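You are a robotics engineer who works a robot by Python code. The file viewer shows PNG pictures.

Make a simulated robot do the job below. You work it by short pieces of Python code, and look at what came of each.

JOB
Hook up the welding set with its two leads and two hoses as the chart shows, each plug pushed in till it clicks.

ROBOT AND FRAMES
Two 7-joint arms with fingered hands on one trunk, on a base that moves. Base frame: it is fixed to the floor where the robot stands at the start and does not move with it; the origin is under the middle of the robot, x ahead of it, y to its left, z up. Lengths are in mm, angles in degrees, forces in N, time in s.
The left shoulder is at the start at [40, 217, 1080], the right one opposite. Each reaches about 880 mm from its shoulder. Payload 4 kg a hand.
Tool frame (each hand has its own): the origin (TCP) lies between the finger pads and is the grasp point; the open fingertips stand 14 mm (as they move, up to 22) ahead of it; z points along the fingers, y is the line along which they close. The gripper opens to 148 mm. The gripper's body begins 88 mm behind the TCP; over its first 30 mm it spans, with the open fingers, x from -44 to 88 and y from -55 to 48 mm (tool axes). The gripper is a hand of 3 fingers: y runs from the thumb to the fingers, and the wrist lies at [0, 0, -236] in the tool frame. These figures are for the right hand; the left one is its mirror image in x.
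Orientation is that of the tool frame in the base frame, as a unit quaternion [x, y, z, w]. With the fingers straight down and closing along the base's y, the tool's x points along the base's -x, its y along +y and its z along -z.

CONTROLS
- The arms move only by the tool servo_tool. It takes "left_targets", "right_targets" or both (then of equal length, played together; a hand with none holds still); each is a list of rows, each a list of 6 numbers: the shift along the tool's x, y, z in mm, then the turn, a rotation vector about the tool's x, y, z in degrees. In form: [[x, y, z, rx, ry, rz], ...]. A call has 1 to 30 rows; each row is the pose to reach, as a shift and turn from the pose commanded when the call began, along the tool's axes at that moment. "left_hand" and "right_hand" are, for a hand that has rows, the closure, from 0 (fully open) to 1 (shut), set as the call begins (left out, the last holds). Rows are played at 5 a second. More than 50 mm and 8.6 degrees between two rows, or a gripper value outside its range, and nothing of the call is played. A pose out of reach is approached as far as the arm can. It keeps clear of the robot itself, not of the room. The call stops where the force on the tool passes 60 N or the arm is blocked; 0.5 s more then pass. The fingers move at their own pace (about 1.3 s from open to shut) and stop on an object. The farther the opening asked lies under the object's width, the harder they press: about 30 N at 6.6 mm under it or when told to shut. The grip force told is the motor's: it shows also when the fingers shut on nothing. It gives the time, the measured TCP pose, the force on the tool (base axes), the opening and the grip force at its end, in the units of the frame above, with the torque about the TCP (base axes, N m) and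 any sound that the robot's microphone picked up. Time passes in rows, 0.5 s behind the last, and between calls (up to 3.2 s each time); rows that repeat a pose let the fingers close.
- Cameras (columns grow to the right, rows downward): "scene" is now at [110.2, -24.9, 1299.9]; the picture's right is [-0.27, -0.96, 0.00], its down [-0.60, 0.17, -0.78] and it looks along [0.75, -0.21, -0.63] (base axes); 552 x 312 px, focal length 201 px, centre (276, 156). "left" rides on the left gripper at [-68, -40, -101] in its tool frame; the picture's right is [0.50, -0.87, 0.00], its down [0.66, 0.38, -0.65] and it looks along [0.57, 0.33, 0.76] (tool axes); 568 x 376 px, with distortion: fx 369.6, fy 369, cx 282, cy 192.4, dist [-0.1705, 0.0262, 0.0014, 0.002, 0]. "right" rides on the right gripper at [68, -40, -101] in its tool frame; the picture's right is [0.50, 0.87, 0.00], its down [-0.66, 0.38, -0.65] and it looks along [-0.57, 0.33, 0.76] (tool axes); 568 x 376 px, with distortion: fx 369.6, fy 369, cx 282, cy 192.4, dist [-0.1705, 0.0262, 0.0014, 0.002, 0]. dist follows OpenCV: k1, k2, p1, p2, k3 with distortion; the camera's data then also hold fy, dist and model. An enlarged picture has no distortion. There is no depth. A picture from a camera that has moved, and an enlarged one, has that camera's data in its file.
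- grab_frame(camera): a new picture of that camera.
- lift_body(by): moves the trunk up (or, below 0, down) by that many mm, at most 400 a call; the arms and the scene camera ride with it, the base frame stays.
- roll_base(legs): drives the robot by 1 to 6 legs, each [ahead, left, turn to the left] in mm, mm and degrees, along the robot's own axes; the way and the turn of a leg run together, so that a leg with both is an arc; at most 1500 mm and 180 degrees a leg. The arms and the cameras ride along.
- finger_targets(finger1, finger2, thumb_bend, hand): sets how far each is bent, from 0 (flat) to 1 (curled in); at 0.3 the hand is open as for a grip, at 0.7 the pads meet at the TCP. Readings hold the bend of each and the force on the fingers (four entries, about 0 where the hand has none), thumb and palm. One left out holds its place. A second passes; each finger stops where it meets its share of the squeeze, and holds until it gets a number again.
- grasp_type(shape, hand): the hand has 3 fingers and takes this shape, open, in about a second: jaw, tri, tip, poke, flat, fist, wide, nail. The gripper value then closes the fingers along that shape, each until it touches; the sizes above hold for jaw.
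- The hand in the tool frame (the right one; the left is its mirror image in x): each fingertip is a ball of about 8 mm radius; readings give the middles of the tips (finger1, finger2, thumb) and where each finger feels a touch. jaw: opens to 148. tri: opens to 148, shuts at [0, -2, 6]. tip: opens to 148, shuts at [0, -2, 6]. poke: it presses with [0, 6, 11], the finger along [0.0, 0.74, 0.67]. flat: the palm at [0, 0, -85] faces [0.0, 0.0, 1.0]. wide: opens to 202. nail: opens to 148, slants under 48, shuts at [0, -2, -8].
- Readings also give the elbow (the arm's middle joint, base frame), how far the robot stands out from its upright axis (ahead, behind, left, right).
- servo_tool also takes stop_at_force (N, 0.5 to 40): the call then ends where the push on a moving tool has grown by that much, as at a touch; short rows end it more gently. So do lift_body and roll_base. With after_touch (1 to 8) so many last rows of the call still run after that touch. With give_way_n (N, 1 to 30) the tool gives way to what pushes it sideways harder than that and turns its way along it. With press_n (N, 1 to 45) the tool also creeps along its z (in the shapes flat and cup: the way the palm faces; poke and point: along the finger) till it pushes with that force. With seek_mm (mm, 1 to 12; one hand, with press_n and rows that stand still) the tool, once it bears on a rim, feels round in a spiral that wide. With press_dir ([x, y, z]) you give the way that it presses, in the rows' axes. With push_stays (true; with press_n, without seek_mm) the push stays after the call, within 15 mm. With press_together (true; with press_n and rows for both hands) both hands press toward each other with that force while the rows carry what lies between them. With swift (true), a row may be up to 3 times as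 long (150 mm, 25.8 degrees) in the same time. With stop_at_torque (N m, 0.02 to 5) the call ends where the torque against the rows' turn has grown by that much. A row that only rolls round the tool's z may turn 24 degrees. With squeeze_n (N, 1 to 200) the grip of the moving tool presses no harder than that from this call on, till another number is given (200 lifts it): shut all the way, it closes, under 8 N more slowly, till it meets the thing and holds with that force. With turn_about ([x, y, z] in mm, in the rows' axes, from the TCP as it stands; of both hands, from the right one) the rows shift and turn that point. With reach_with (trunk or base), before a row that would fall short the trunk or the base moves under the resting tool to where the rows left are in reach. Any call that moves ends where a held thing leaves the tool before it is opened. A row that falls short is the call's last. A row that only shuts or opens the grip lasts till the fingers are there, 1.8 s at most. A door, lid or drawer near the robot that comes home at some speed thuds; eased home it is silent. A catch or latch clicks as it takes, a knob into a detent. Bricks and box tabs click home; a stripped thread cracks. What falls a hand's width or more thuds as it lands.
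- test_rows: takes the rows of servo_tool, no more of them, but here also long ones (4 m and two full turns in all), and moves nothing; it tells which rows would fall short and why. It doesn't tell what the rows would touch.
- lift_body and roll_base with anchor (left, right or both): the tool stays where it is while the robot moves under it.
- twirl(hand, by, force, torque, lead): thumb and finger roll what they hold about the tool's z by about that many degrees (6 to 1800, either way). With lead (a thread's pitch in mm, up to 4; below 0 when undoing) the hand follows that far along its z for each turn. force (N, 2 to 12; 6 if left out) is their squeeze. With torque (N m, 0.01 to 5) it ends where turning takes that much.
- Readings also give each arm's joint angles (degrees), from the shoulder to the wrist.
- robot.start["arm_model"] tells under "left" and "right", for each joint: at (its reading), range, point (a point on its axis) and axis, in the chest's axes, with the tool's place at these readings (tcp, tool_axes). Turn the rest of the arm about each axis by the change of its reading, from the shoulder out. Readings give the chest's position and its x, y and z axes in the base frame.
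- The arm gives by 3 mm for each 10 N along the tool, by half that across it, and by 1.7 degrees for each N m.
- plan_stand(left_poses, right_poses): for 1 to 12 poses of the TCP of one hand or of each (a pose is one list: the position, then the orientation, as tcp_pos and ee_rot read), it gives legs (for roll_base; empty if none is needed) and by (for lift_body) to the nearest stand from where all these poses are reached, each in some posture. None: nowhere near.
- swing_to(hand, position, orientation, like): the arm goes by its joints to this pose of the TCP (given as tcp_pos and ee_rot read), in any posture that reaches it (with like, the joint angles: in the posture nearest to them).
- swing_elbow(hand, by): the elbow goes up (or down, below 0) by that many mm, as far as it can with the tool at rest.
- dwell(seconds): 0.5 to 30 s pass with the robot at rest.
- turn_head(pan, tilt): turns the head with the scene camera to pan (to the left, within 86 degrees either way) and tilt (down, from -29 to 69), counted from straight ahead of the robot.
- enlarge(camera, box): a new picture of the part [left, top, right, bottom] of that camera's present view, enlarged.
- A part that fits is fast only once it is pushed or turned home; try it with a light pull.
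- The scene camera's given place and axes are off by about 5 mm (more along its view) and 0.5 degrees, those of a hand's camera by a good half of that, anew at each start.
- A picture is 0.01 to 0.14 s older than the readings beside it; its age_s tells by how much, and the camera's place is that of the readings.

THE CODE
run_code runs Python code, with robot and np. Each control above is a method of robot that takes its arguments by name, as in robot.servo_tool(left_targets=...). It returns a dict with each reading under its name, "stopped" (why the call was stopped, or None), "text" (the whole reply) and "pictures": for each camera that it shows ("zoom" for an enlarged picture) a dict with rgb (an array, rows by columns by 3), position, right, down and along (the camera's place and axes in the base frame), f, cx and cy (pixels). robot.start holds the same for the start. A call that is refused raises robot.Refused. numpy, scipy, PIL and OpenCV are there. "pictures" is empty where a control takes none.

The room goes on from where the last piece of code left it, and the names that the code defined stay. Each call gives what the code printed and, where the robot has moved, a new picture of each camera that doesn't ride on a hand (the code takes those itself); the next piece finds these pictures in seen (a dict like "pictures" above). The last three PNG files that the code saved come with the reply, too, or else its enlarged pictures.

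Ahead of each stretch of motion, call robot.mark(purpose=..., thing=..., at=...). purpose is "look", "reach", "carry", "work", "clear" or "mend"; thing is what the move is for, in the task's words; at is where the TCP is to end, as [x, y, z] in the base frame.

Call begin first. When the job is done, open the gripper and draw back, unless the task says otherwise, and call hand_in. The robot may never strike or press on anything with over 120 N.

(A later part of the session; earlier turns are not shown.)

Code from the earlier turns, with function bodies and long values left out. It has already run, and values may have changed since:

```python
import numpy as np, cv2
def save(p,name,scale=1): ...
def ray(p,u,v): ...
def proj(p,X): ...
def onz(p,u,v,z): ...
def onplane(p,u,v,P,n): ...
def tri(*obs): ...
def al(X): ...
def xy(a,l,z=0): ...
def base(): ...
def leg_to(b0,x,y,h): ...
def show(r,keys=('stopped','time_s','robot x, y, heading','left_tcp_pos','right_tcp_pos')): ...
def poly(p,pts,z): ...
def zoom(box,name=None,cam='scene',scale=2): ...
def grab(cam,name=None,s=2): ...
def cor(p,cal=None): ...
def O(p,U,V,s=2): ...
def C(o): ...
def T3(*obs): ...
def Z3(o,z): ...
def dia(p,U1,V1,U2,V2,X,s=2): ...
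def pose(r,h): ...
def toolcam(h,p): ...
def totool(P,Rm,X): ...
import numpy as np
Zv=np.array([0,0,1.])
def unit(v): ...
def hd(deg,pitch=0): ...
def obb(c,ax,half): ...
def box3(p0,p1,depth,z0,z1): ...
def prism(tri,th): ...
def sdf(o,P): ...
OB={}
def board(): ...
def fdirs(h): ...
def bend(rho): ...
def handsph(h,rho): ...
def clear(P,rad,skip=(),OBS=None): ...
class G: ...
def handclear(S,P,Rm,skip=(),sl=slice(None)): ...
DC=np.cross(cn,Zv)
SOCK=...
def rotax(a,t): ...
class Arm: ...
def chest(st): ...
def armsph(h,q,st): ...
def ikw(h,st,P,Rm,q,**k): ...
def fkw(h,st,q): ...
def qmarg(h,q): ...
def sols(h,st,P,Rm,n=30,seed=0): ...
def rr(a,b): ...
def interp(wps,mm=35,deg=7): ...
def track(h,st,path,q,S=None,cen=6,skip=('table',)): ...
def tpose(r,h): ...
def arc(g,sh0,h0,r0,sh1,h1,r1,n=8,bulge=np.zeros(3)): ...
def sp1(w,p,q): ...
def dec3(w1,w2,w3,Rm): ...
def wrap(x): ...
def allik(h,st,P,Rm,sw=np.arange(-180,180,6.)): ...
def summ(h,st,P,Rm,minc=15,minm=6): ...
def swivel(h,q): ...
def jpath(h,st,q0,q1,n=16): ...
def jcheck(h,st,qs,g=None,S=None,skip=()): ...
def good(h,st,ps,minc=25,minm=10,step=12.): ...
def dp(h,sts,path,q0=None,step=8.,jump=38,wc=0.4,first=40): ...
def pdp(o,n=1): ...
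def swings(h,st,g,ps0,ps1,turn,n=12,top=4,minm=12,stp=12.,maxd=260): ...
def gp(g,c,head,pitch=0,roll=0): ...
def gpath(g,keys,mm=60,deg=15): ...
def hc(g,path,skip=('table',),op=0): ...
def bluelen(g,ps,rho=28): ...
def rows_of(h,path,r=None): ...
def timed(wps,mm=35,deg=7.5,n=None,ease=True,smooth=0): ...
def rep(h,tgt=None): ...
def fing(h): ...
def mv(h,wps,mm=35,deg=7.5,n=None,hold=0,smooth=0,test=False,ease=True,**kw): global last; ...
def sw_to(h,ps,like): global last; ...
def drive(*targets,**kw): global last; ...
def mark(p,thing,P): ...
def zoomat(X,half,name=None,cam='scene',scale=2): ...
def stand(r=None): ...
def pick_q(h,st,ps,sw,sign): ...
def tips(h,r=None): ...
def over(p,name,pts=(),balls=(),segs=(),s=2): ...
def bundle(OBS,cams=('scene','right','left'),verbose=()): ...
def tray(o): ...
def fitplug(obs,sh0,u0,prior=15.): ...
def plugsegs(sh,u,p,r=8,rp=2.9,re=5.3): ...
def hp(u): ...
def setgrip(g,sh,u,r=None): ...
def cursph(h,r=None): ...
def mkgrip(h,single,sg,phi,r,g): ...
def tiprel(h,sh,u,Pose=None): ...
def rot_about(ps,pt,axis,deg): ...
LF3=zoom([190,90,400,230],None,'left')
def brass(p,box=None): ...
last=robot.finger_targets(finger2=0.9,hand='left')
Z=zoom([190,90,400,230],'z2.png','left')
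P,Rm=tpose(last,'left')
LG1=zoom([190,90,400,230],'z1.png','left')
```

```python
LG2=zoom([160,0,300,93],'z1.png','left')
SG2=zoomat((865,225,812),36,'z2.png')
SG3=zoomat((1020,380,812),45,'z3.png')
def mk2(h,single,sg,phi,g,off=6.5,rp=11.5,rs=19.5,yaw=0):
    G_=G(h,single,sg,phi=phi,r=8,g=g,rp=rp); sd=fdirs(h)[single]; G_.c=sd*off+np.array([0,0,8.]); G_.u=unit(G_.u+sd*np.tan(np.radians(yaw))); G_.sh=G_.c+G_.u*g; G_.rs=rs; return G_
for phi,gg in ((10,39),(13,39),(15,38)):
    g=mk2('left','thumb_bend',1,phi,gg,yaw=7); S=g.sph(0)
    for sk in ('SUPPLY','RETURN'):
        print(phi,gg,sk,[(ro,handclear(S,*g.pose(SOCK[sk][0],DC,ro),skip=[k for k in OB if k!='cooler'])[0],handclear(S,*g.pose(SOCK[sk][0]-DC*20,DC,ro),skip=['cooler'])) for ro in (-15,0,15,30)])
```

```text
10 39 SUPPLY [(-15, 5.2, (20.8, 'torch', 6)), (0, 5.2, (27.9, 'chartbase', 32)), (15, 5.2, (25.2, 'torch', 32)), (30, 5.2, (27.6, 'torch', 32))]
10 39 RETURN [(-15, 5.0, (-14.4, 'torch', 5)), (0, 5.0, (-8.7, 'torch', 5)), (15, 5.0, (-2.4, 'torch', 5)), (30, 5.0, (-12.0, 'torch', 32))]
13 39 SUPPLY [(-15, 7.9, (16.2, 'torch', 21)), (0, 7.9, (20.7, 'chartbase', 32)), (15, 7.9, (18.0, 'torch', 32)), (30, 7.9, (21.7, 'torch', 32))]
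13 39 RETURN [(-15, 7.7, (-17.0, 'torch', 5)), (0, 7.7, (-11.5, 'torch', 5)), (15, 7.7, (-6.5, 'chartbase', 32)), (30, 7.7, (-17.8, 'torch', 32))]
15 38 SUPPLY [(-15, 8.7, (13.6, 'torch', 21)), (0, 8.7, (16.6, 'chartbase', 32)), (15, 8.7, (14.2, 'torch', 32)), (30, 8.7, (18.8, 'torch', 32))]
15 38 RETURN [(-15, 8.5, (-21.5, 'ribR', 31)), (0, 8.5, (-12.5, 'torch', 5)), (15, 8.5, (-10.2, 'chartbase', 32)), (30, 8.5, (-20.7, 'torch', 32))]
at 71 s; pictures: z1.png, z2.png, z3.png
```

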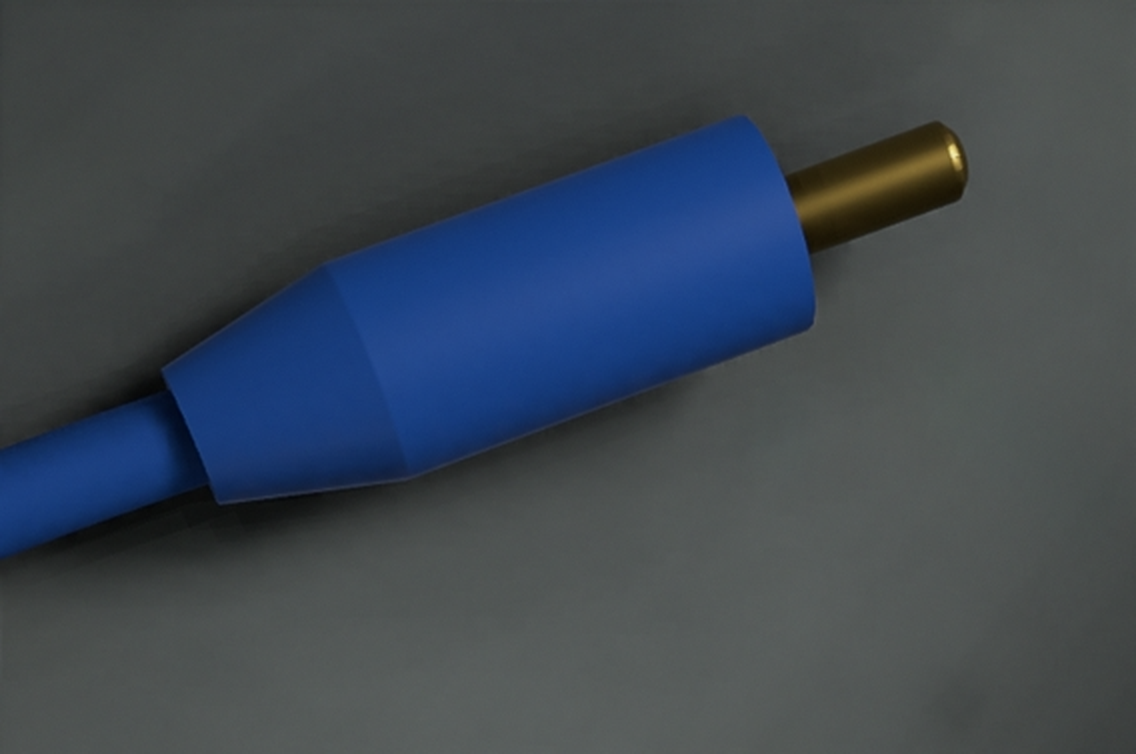

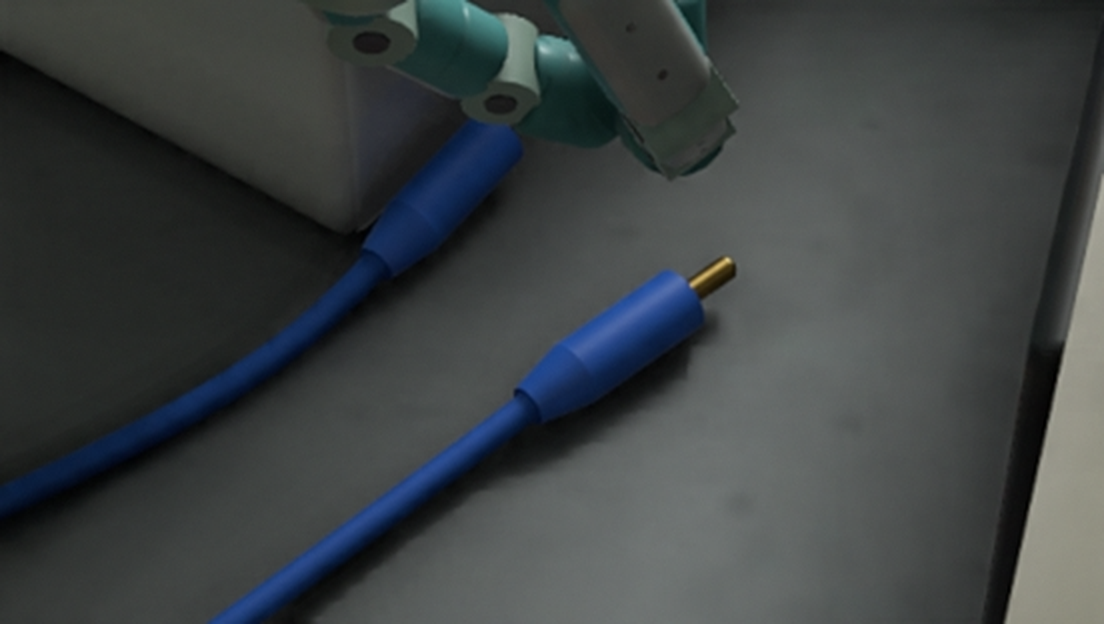

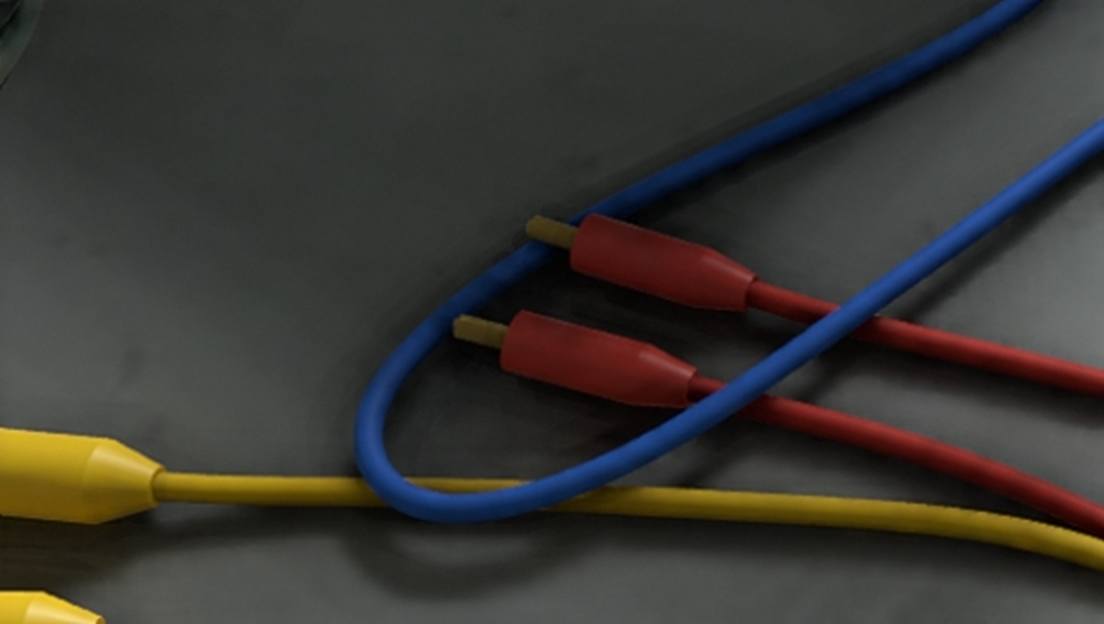

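```python
shA,uA=fitplug([(O(LG2,955,158),'pt',15.5),(O(LG2,191,436),'pt',-48),(O(LG2,340,259),'edge',8),(O(LG2,735,117),'edge',8),(O(LG2,420,477),'edge',8),(O(LG2,800,332),'edge',8),
 (O(SG2,731,265),'pt',15.5),(O(SG2,528,405),'pt',-48),(O(SG2,665,271),'edge',8),(O(SG2,700,323),'edge',8),(O(SG2,560,347),'edge',8),(O(SG2,595,398),'edge',8)],np.array([845,235,811.]),hd(232))
print(shA,hp(uA))
gA=mk2('left','thumb_bend',1,12,37,yaw=6)
uh=hd(hp(uA)[0]); lf=np.cross(Zv,uh); cA=shA-uA*37
ps=gp(gA,cA-lf*1.0+[0,0,18],hp(uA)[0],0,4)
cur=tpose(last,'left'); path=timed([cur,(ps[0]+[0,0,45],ps[1]),ps],mm=18)
t=track('left',stand(),path,last['left_joint angles'],handsph('left',{'finger1':30,'finger2':30,'thumb_bend':30}),cen=0); print(t['err'],t['arm'],t['hand'],t['marg'],t['q'][-1].round())
```

```text
fit res [0.1, 0.3, 0.2, 0.2, 0.1, 0.1, 0.6, 0.6, 0.4, 0.9, 1.0, 0.7] sd [0.24 0.23 0.44 0.01 0.01]
[836.878 213.127 810.799] (233.5, 1.4)
0.3 (38.3, 'cooler', 12, 13) (7.0, 'cooler', 32, 0) 38 [  59.   27.  -57.   93.  103. -116.  -39.]
at 71 s; pictures: none, as the robot has not moved
```

```python
mark('mend','blue water hose plug',cA)
mv('left',[(ps[0]+[0,0,45],ps[1]),ps],mm=18,hold=1,left_hand=0.73,squeeze_n=30); fing('left')
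last=robot.finger_targets(finger1=0.655,finger2=0.655,hand='left'); fing('left'); print(tiprel('left',shA,uh))
SG4=zoomat(cA,32); over(SG4,'z2.png',balls=[(t,8) for t in tips('left')],segs=plugsegs(shA,uA,SG4))
LG4=zoom([170,40,420,230],None,'left'); over(LG4,'z1.png',balls=[(t,8) for t in tips('left')],segs=plugsegs(shA,uA,LG4))
```

```text
left stop None t 74.3 P [855.5 247.  837.2] F [ 0.4 -0.2 -0.8] T [-0.02  0.    0.  ] q [  60.   28.  -57.   94.  103. -116.  -39.] sw 60 elbow [1102.  460. 1001.] err [ 0.7 -1.7  1.1] 0.30
  >> left joints allow a turn about the tool's z of: [140.0, -220.0]
left tips [[-24.1, 14.4, 5.6], [23.7, 14.1, 5.6], [0.1, -27.6, 5.7]] bend [0.59, 0.59, 0.59] ff [0.0, 0.0, 0.1, 0.0, 0.0, 0.0] w 40.1 gf 0.0
left tips [[-15.6, 9.7, 5.8], [14.6, 8.9, 5.6], [0.1, -27.6, 5.7]] bend [0.65, 0.65, 0.59] ff [0.0, 0.0, 0.0, 0.1, 0.0, 0.0] w 25.0 gf 0.1
[[-53.6 -14.2  18.1]
 [-24.1 -16.1  24.5]
 [-34.3  21.4  18.8]]
at 75 s; pictures: scene, z2.png, z1.png
```

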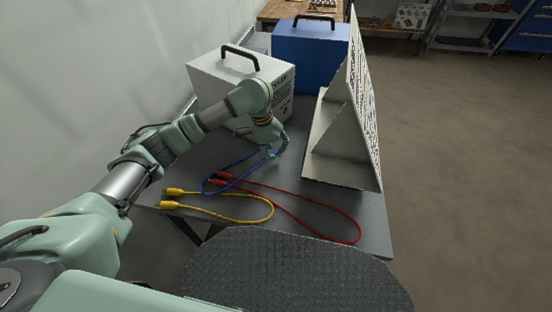

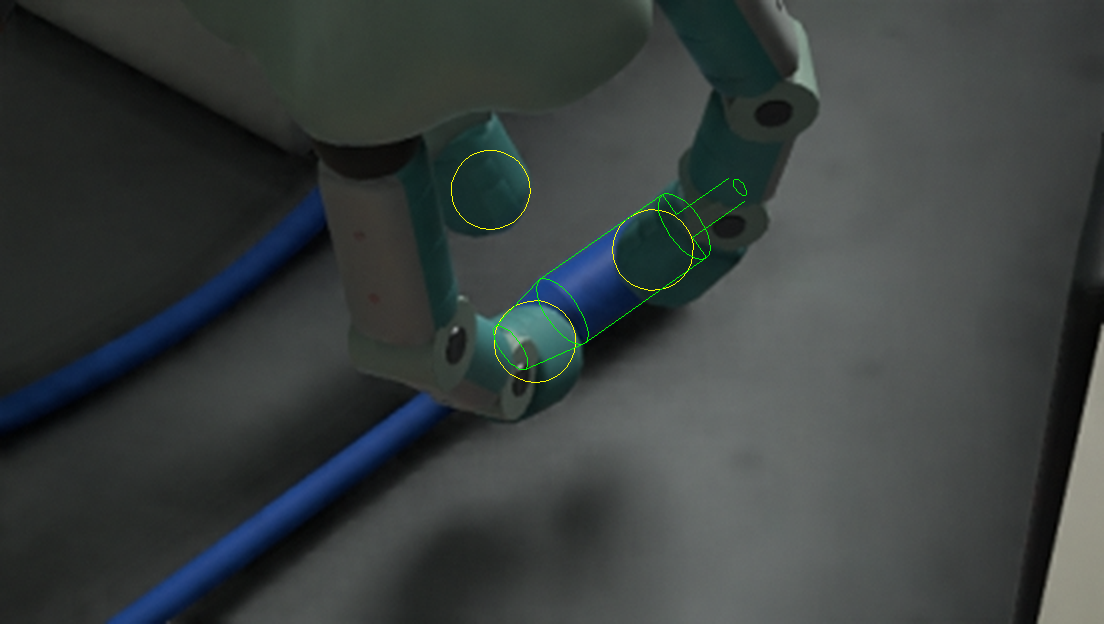

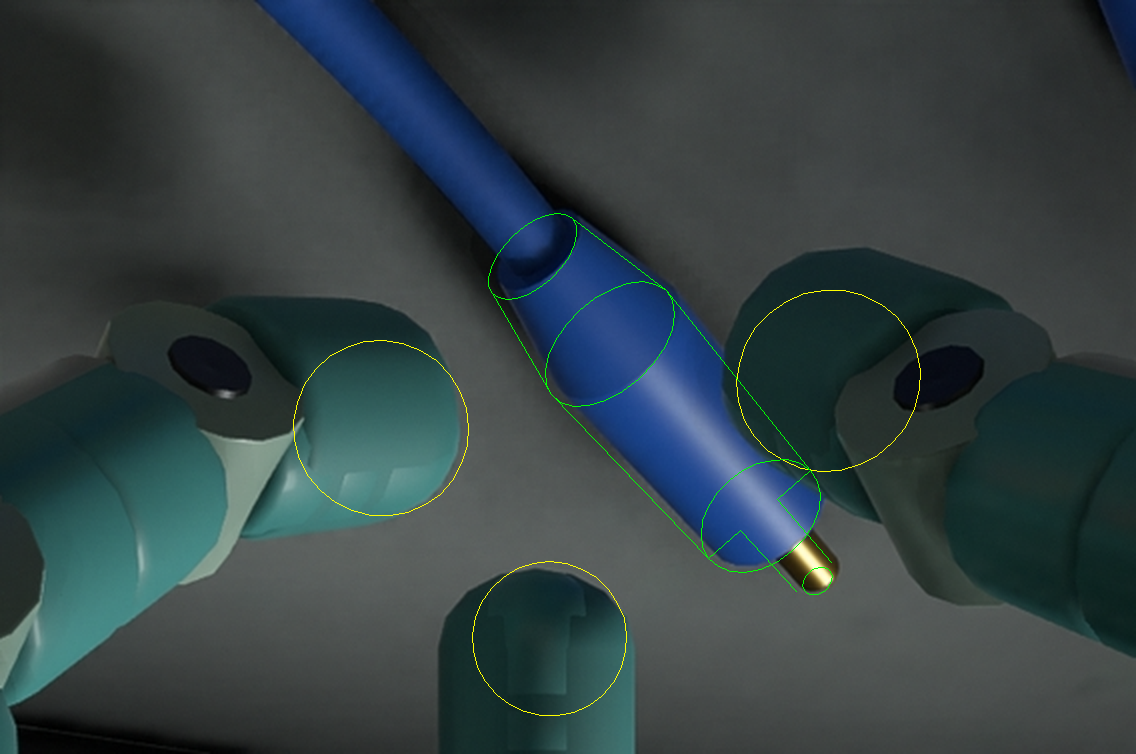

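```python
P,Rm=tpose(last,'left')
tgt=(P+uh*1.5-lf*0.7+[0,0,-19.0],Rm)
mv('left',[tgt],mm=4,stop_at_force=2.5); print(tiprel('left',shA,uh))
P,Rm=tpose(last,'left')
mv('left',[(P,Rm)],n=1,hold=5,left_hand=1.0,squeeze_n=30); fing('left'); print(tiprel('left',shA,uh))
SG5=zoomat(cA,32); over(SG5,'z2.png',balls=[(t,8) for t in tips('left')],segs=plugsegs(shA,uA,SG5))
LG5=zoom([170,70,420,260],'z1.png','left')
```

```text
left stop stopped in row 7 (left hand): the force on the tool changed by as much as was asked; the commanded pose now lies on the row's line, as far along as the tool got t 77.9 P [854.1 247.3 815.7] F [-0.4  0.5  0.9] T [0.03 0.02 0.01] q [  58.   27.  -57.   92.  100. -114.  -41.] sw 59 elbow [1100.  465.  986.] err [ 0.1  0.7 -2.4] 0.11
  >> left_touch: [[-16.6, 2.8, 15.2], -, -]
  >> left joints allow a turn about the tool's z of: [130.0, -220.0]
  >> stopped in row 7 (left hand): the force on the tool changed by as much as was asked; the commanded pose now lies on the row's line, as far along as the tool got
[[-53.6 -13.9  -4. ]
 [-23.2 -17.1   3.1]
 [-33.5  20.4  -2.6]]
left stop None t 79.8 P [854.1 247.4 815.2] F [-0.1  0.2 -0.5] T [-0.01 -0.    0.02] q [  58.   27.  -57.   92.  100. -114.  -41.] sw 59 elbow [1100.  465.  990.] err [ 0.1  0.1 -0.5] 0.00
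  >> left_mean force: [0.09, -0.01, 0.2]
  >> left_touch: [-, -, [1.3, -14.6, 6.0]]
  >> right_mean force: [-0.03, -0.06, -0.25]
  >> left joints allow a turn about the tool's z of: [130.0, -220.0]
left tips [[-5.1, 3.9, 3.4], [4.7, 4.9, 4.2], [0.0, -18.7, 4.9]] bend [0.71, 0.71, 0.63] ff [0.0, 0.0, 0.0, 0.0, 17.9, 0.0] w 15.1 gf 21.0
[[-42.5 -10.3   0.3]
 [-32.9 -12.2   1.6]
 [-34.9  11.6  -1.7]]
at 80 s; pictures: scene, z2.png, z1.png
```

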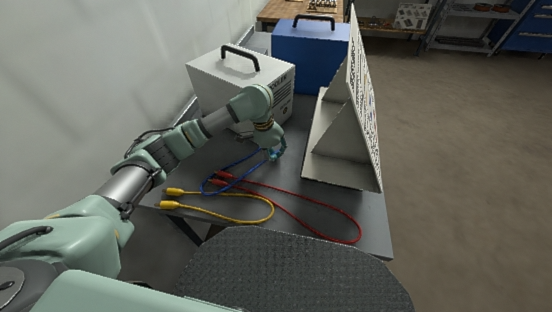

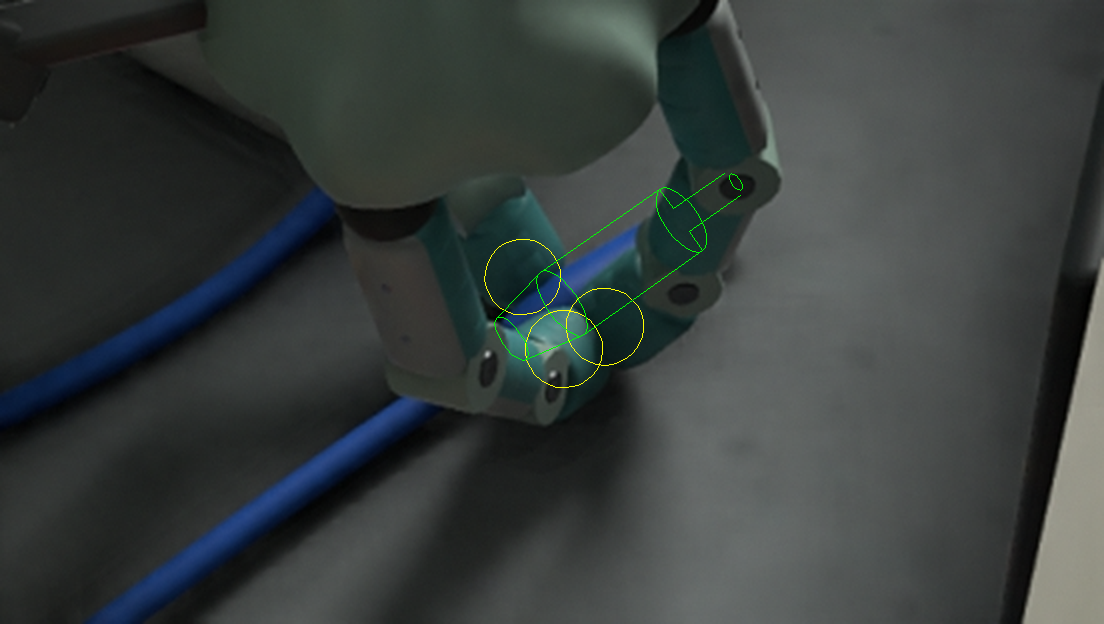

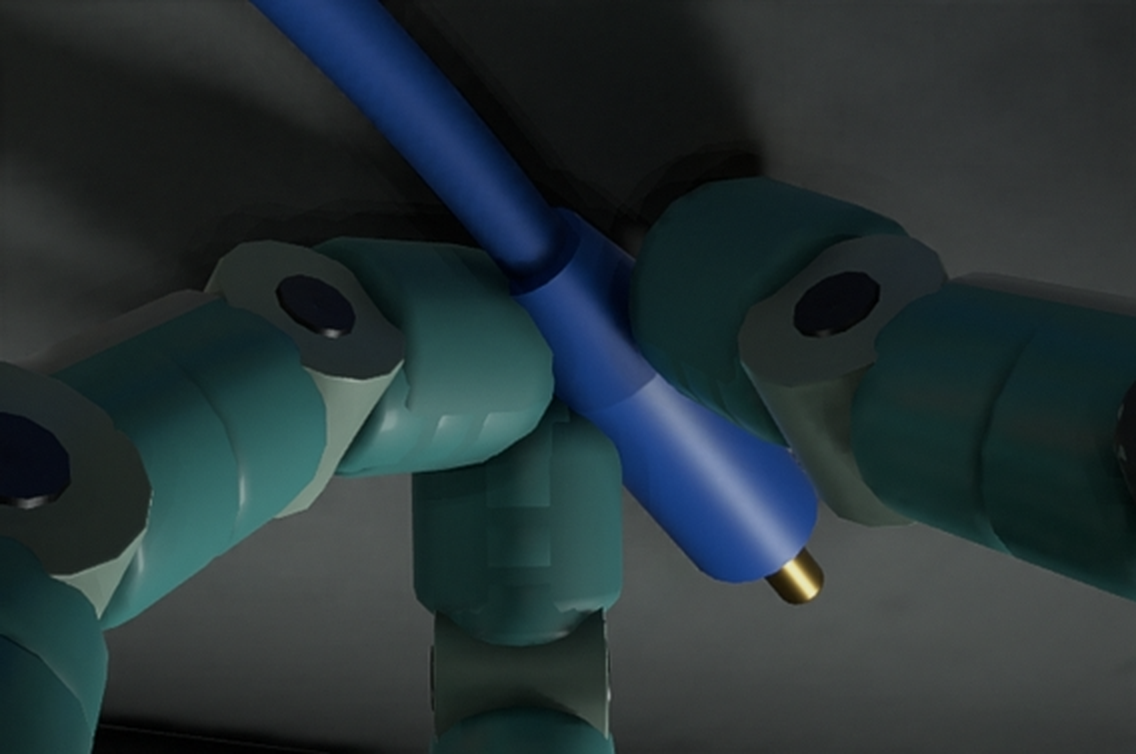

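```python
mark('carry','blue water hose plug to COOLER SUPPLY',SOCK['SUPPLY'][0]-DC*30)
BOX=[170,70,420,260]
print(brass(LG5))
P,Rm=tpose(last,'left')
mv('left',[(P+[3,4,30],Rm)],mm=10,hold=1); fing('left')
LH1=zoom(BOX,'z1.png','left'); print(brass(LH1))
SH1=zoomat((950,320,830),100,'z2.png')
```

```text
([772, 554, 50, 50], 369, array([798.7, 579.8]))
left stop None t 81.3 P [857.2 251.  848.3] F [ 0.  -0.3 -1.1] T [-0.02  0.02  0.01] q [  61.   28.  -58.   95.  105. -116.  -37.] sw 61 elbow [1110.  458. 1008.] err [ 0.1 -0.4  3.1] 0.11
  >> left_touch: [-, -, [0.7, -14.2, 6.2]]
  >> left joints allow a turn about the tool's z of: [140.0, -220.0]
left tips [[-5.1, 3.9, 3.4], [4.7, 4.9, 4.2], [0.0, -18.7, 4.9]] bend [0.71, 0.71, 0.63] ff [0.0, 0.0, 0.1, 0.0, 17.8, 0.0] w 15.1 gf 20.5
([770, 556, 54, 52], 382, array([798.4, 583.5]))
at 81 s; pictures: scene, z1.png, z2.png
```

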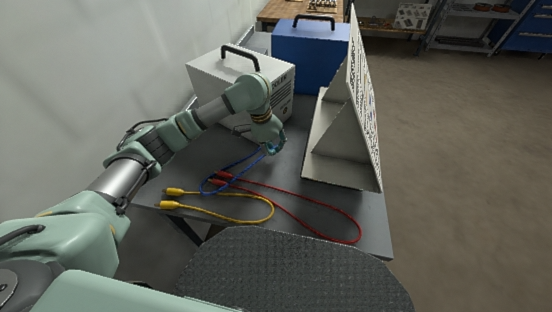

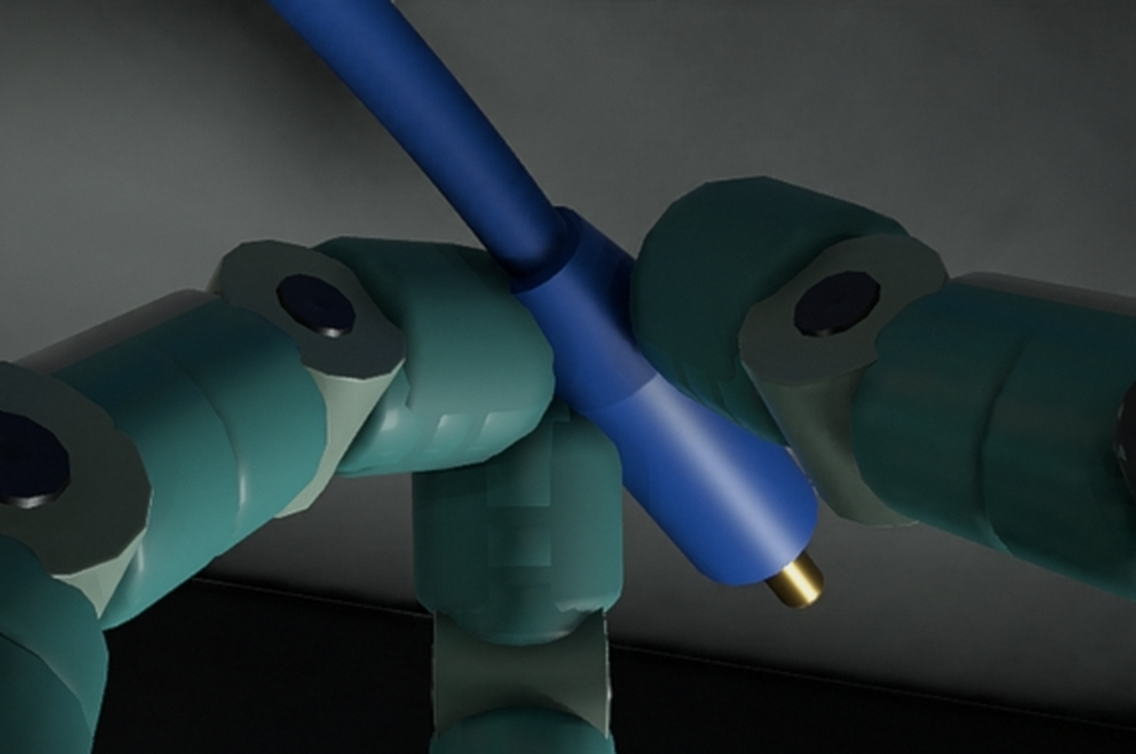

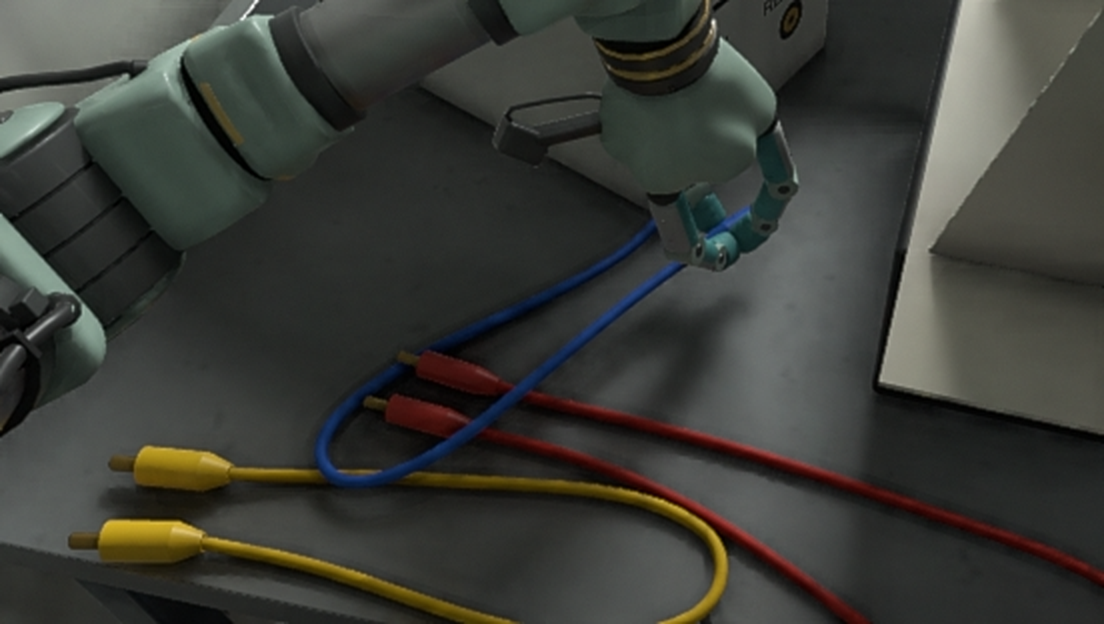

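```python
P,Rm=tpose(last,'left')
sh,u=fitplug([(O(LH1,806,594),'pt',15.3),(O(LH1,546,250),'pt',-48),(O(LH1,660,376),'edge',8),(O(LH1,795,455),'edge',8),(O(LH1,630,494),'edge',8),(O(LH1,695,568),'edge',8),(O(LH1,740,585),'rim',0,8),(O(LH1,817,520),'rim',0,8),(O(LH1,578,212),'rim',-48,5),(O(LH1,513,291),'rim',-48,5),(O(LH1,620,402),'rim',-34,8)][:2]+
 [(O(LH1,795,455),'edge',8),(O(LH1,630,494),'edge',8),(O(LH1,695,568),'edge',8),(O(LH1,740,585),'rim',0,8),(O(LH1,817,520),'rim',0,8),(O(LH1,570,208),'rim',-48,5),(O(LH1,513,291),'rim',-48,5),(O(LH1,620,402),'rim',-34,8)],P+Rm@gA.sh,Rm@gA.u,prior=4)
print(sh,hp(u),Rm.T@(sh-P),Rm.T@u,gA.sh,gA.u); print(tiprel('left',sh,u))
over(LH1,'z1.png',segs=plugsegs(sh,u,LH1,re=5))
SH2=zoomat(sh,30); over(SH2,'z2.png',segs=plugsegs(sh,u,SH2,re=5))
```

```text
fit res [0.3, 0.3, 0.3, 0.3, 0.1, 0.3, 0.3, 0.1, 0.0, 0.1] sd [1.27 0.79 0.98 0.01 0.01]
[833.025 216.24  840.25 ] (228.7, 3.5) [39.419 -6.175 16.311] [ 0.989 -0.016  0.15 ] [ 35.993 -10.368  15.651] [ 0.973 -0.105  0.207]
[[-46.1  -8.9   6.7]
 [-36.3 -10.    7.5]
 [-40.5  13.5   4.4]]
at 81 s; pictures: z1.png, z2.png
```

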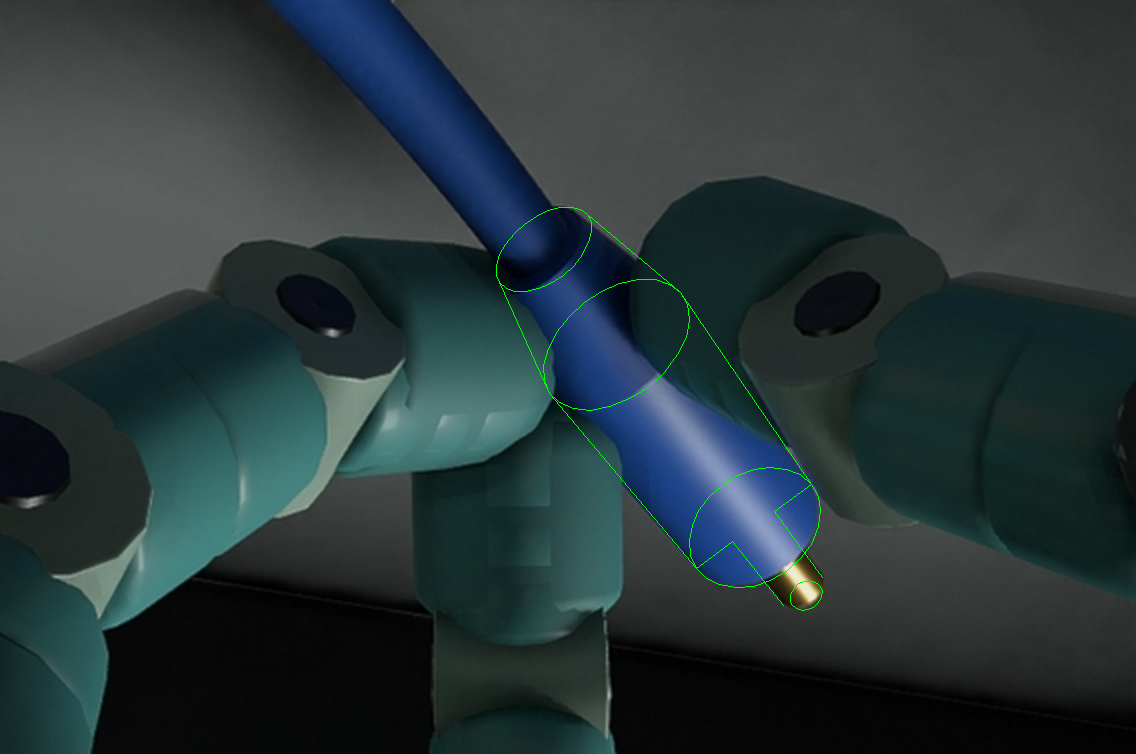

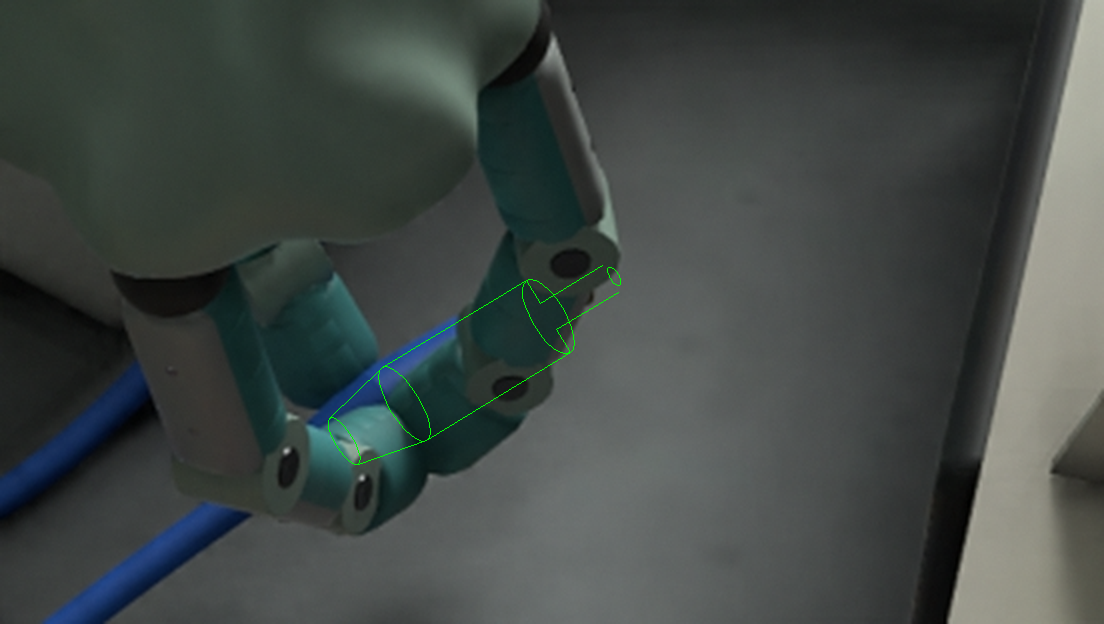

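```python
obsH=[(O(LH1,806,594),'pt',15.3),(O(LH1,546,250),'pt',-48),(O(LH1,795,455),'edge',8),(O(LH1,630,494),'edge',8),(O(LH1,695,568),'edge',8),(O(LH1,740,585),'rim',0,8),(O(LH1,817,520),'rim',0,8),(O(LH1,570,208),'rim',-48,5),(O(LH1,513,291),'rim',-48,5),(O(LH1,620,402),'rim',-34,8)]
sh,u=fitplug(obsH+[(O(SH2,450,318),'edge',8),(O(SH2,385,358),'edge',8)]*2,P+Rm@gA.sh,Rm@gA.u,prior=3)
print(sh,hp(u),Rm.T@(sh-P),Rm.T@u); print(tiprel('left',sh,u))
setgrip(gA,sh,u); gA.g=37
c0=sh-u*37; h0,pt0=hp(u)
keys=[(*c0,h0,pt0,4),(c0[0]+12,c0[1]+20,c0[2]+30,h0-18,0,4)]
path=gpath(gA,keys); print(rr(path[0][1],Rm),[handclear(cursph('left'),*p)[:2] for p in path])
mv('left',path[-1:],mm=14,deg=5,hold=1); fing('left')
LH2=zoom(BOX,'z1.png','left'); print(brass(LH2))
SH3=zoomat((950,320,830),100,'z2.png')
```

```text
fit res [0.4, 0.3, 0.2, 0.3, 0.1, 0.4, 0.4, 0.2, 0.1, 0.2, 0.2, 0.1, 0.2, 0.1] sd [0.4  0.3  0.34 0.01 0.01]
[834.295 217.004 841.204] (228.4, 2.7) [38.236 -6.529 15.054] [ 0.987 -0.012  0.163]
[[-44.8  -9.6   5.1]
 [-35.  -10.6   6. ]
 [-39.2  12.9   2.9]]
0.046459074869462984 [(14.8, 'cooler'), (16.3, 'cooler'), (19.5, 'cooler')]
left stop None t 83.5 P [871.5 272.5 878.4] F [-0.5  0.7  0.2] T [0.01 0.04 0.  ] q [  66.   31.  -60.   97.  117. -123.  -49.] sw 64 elbow [1122.  454. 1031.] err [ 0.6  1.5 -0.1] 0.27
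  >> left_touch: [-, -, [1.3, -15.2, 5.4]]
  >> left joints allow a turn about the tool's z of: [140.0, -240.0]
left tips [[-5.1, 3.9, 3.4], [4.7, 4.9, 4.2], [0.0, -18.7, 4.9]] bend [0.71, 0.71, 0.63] ff [0.0, 0.0, 0.0, 0.0, 17.9, 0.0] w 15.1 gf 20.6
([770, 560, 56, 54], 491, array([799.9, 588.5]))
at 83 s; pictures: scene, z1.png, z2.png
```

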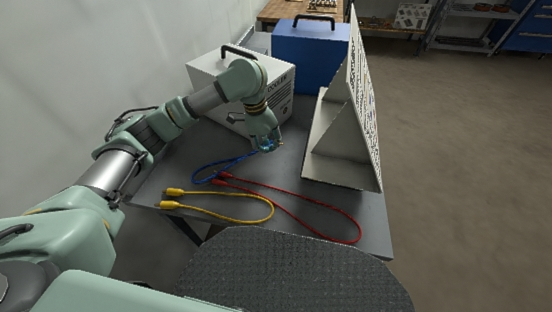

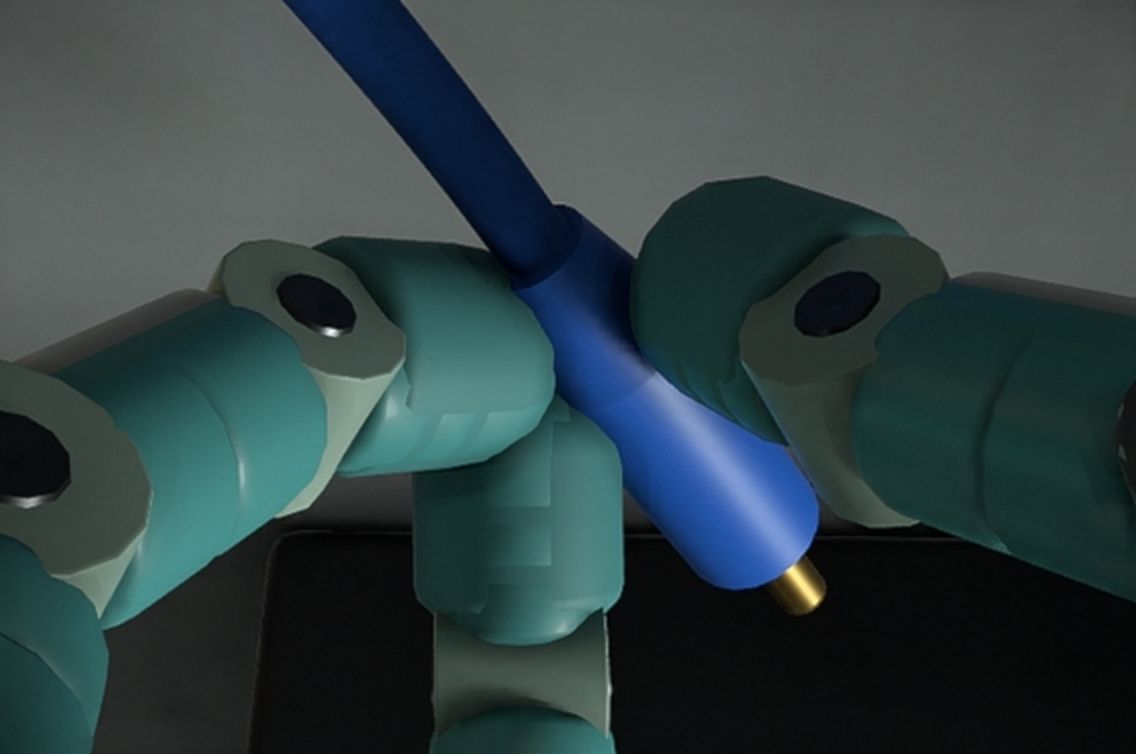

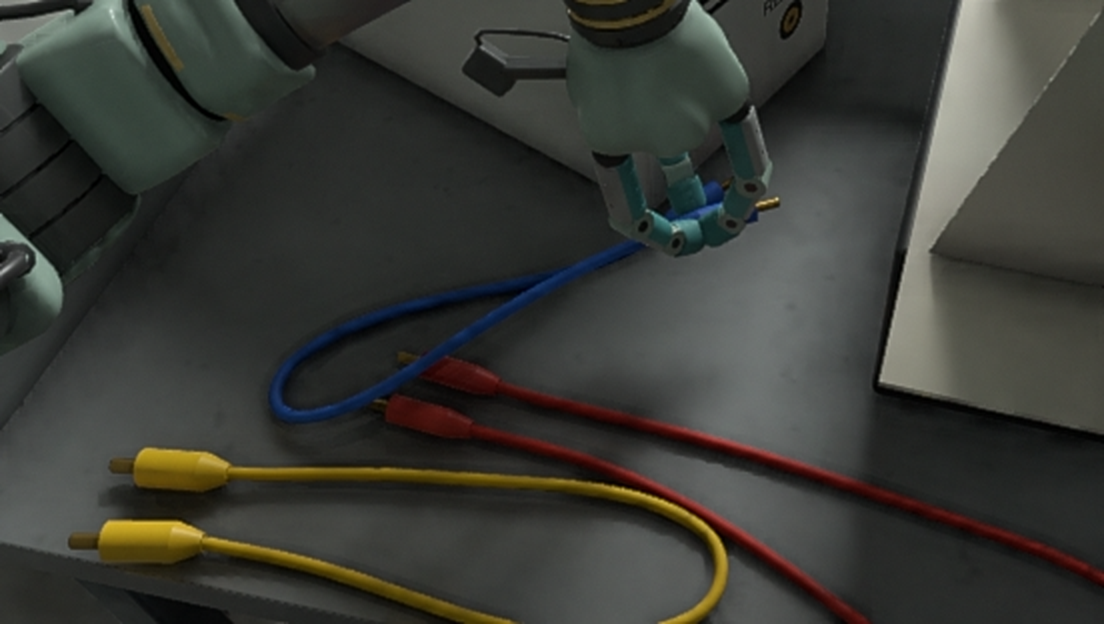

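```python
def gnow(g):
    P,Rm=tpose(last,g.h); u=Rm@g.u; c=P+Rm@g.sh-u*g.g; l0=unit(np.cross(Zv,u)); l=(Rm@g.frame())[:,1]; up=np.cross(u,l0)
    return np.array([*c,*hp(u),-np.degrees(np.arctan2(l@up,l@l0))])
def gmv(g,keys,mm=18,deg=5,chk=True,**kw):
    k0=gnow(g); k0[3]=keys[0][3]+wrap(k0[3]-keys[0][3]); path=gpath(g,[k0]+list(keys),mm=20,deg=8)
    if chk:
        t=track(g.h,stand(),path,last[g.h+'_joint angles'],cursph(g.h),cen=0,skip=()); print('plan',t['err'],t['arm'],t['hand'],t['marg'],t['q'][-1].round())
        if t['err']>3 or t['arm'][0]<0 or t['hand'][0]<-1: print('NOT MOVED'); return
    mv(g.h,path[1:],mm=mm,deg=deg,**kw); fing(g.h); print('grip now',gnow(g).round(1))
print(gnow(gA))
gmv(gA,[(868,272,925,214,-10,4)],hold=1)
LH2=zoom(BOX,'z1.png','left'); print(brass(LH2))
SH3=zoomat((950,320,850),100,'z2.png')
```

```text
[871.444 266.139 869.387 210.5     0.3     3.927]
plan 0.1 (68.6, 'cooler', 12, 0) (20.5, 'cooler', 18, 0) 31 [  80.   27.  -72.   90.  133. -131.  -36.]
left stop None t 85.0 P [864.9 276.5 935.6] F [ 1.  -0.6 -1.4] T [-0.    0.04  0.01] q [  82.   27.  -73.   91.  133. -130.  -36.] sw 75 elbow [1099.  421. 1116.] err [-1.5 -0.9  1.1] 0.25
  >> left_touch: [-, -, [1.7, -14.2, 6.2]]
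  >> left joints allow a turn about the tool's z of: [150.0, -260.0]
left tips [[-5.5, 4.0, 4.0], [4.7, 4.9, 4.2], [0.0, -18.7, 4.9]] bend [0.71, 0.71, 0.63] ff [0.0, 0.0, 0.0, 0.0, 17.3, 0.0] w 15.0 gf 20.8
grip now [866.5 271.1 926.1 213.8 -10.    4. ]
([764, 580, 62, 62], 593, array([796.2, 611.6]))
at 85 s; pictures: scene, z1.png, z2.png
```

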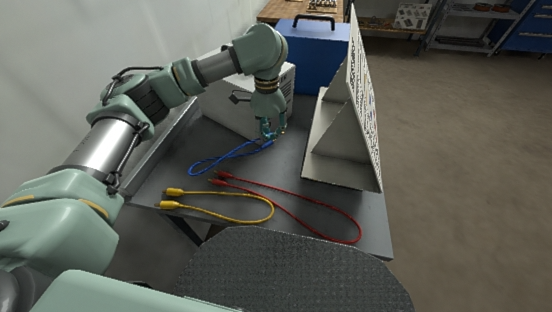

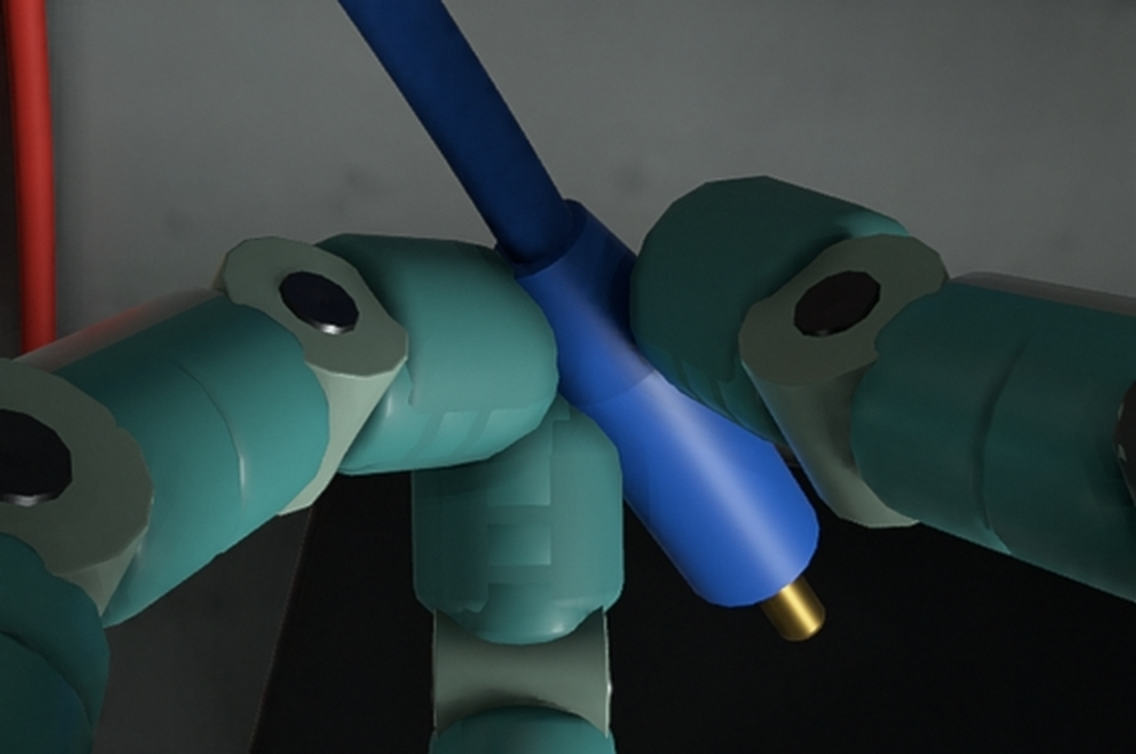

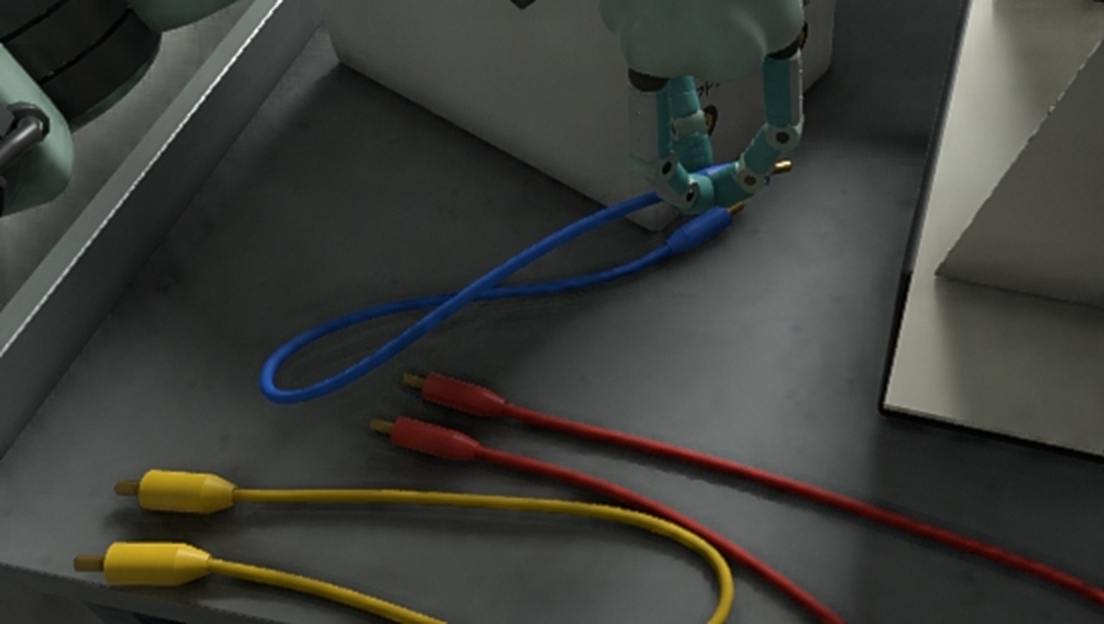

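```python
gmv(gA,[(870,268,926,245,-10,4),(868,262,922,275,-8,4)],hold=1,deg=6)
LH2=zoom(BOX,'z1.png','left'); print(brass(LH2))
SH3=zoomat((900,340,850),110,'z2.png')
```

```text
plan 0.2 (114.8, 'board', 12, 0) (27.2, 'cooler', 18, 1) 31 [  86.   29.  -82.   93.  124. -113.   15.]
left stop None t 87.8 P [863.1 264.3 928.8] F [-0.3 -0.1 -0.5] T [-0.07 -0.02  0.01] q [  87.   30.  -82.   94.  124. -113.   16.] sw 83 elbow [1112.  429. 1136.] err [ 0.7  0.8 -2.6] 0.19
  >> left_touch: [-, -, [1.2, -14.3, 7.4]]
  >> left joints allow a turn about the tool's z of: [210.0, -200.0]
left tips [[-5.5, 4.0, 4.0], [4.7, 4.9, 4.2], [0.0, -18.7, 4.9]] bend [0.71, 0.71, 0.63] ff [0.0, 0.0, 0.0, 0.0, 17.4, 0.0] w 15.0 gf 20.7
grip now [868.7 262.9 919.4 275.1  -8.1   3.9]
([760, 586, 60, 62], 516, array([792.7, 617. ]))
at 88 s; pictures: scene, z1.png, z2.png
```

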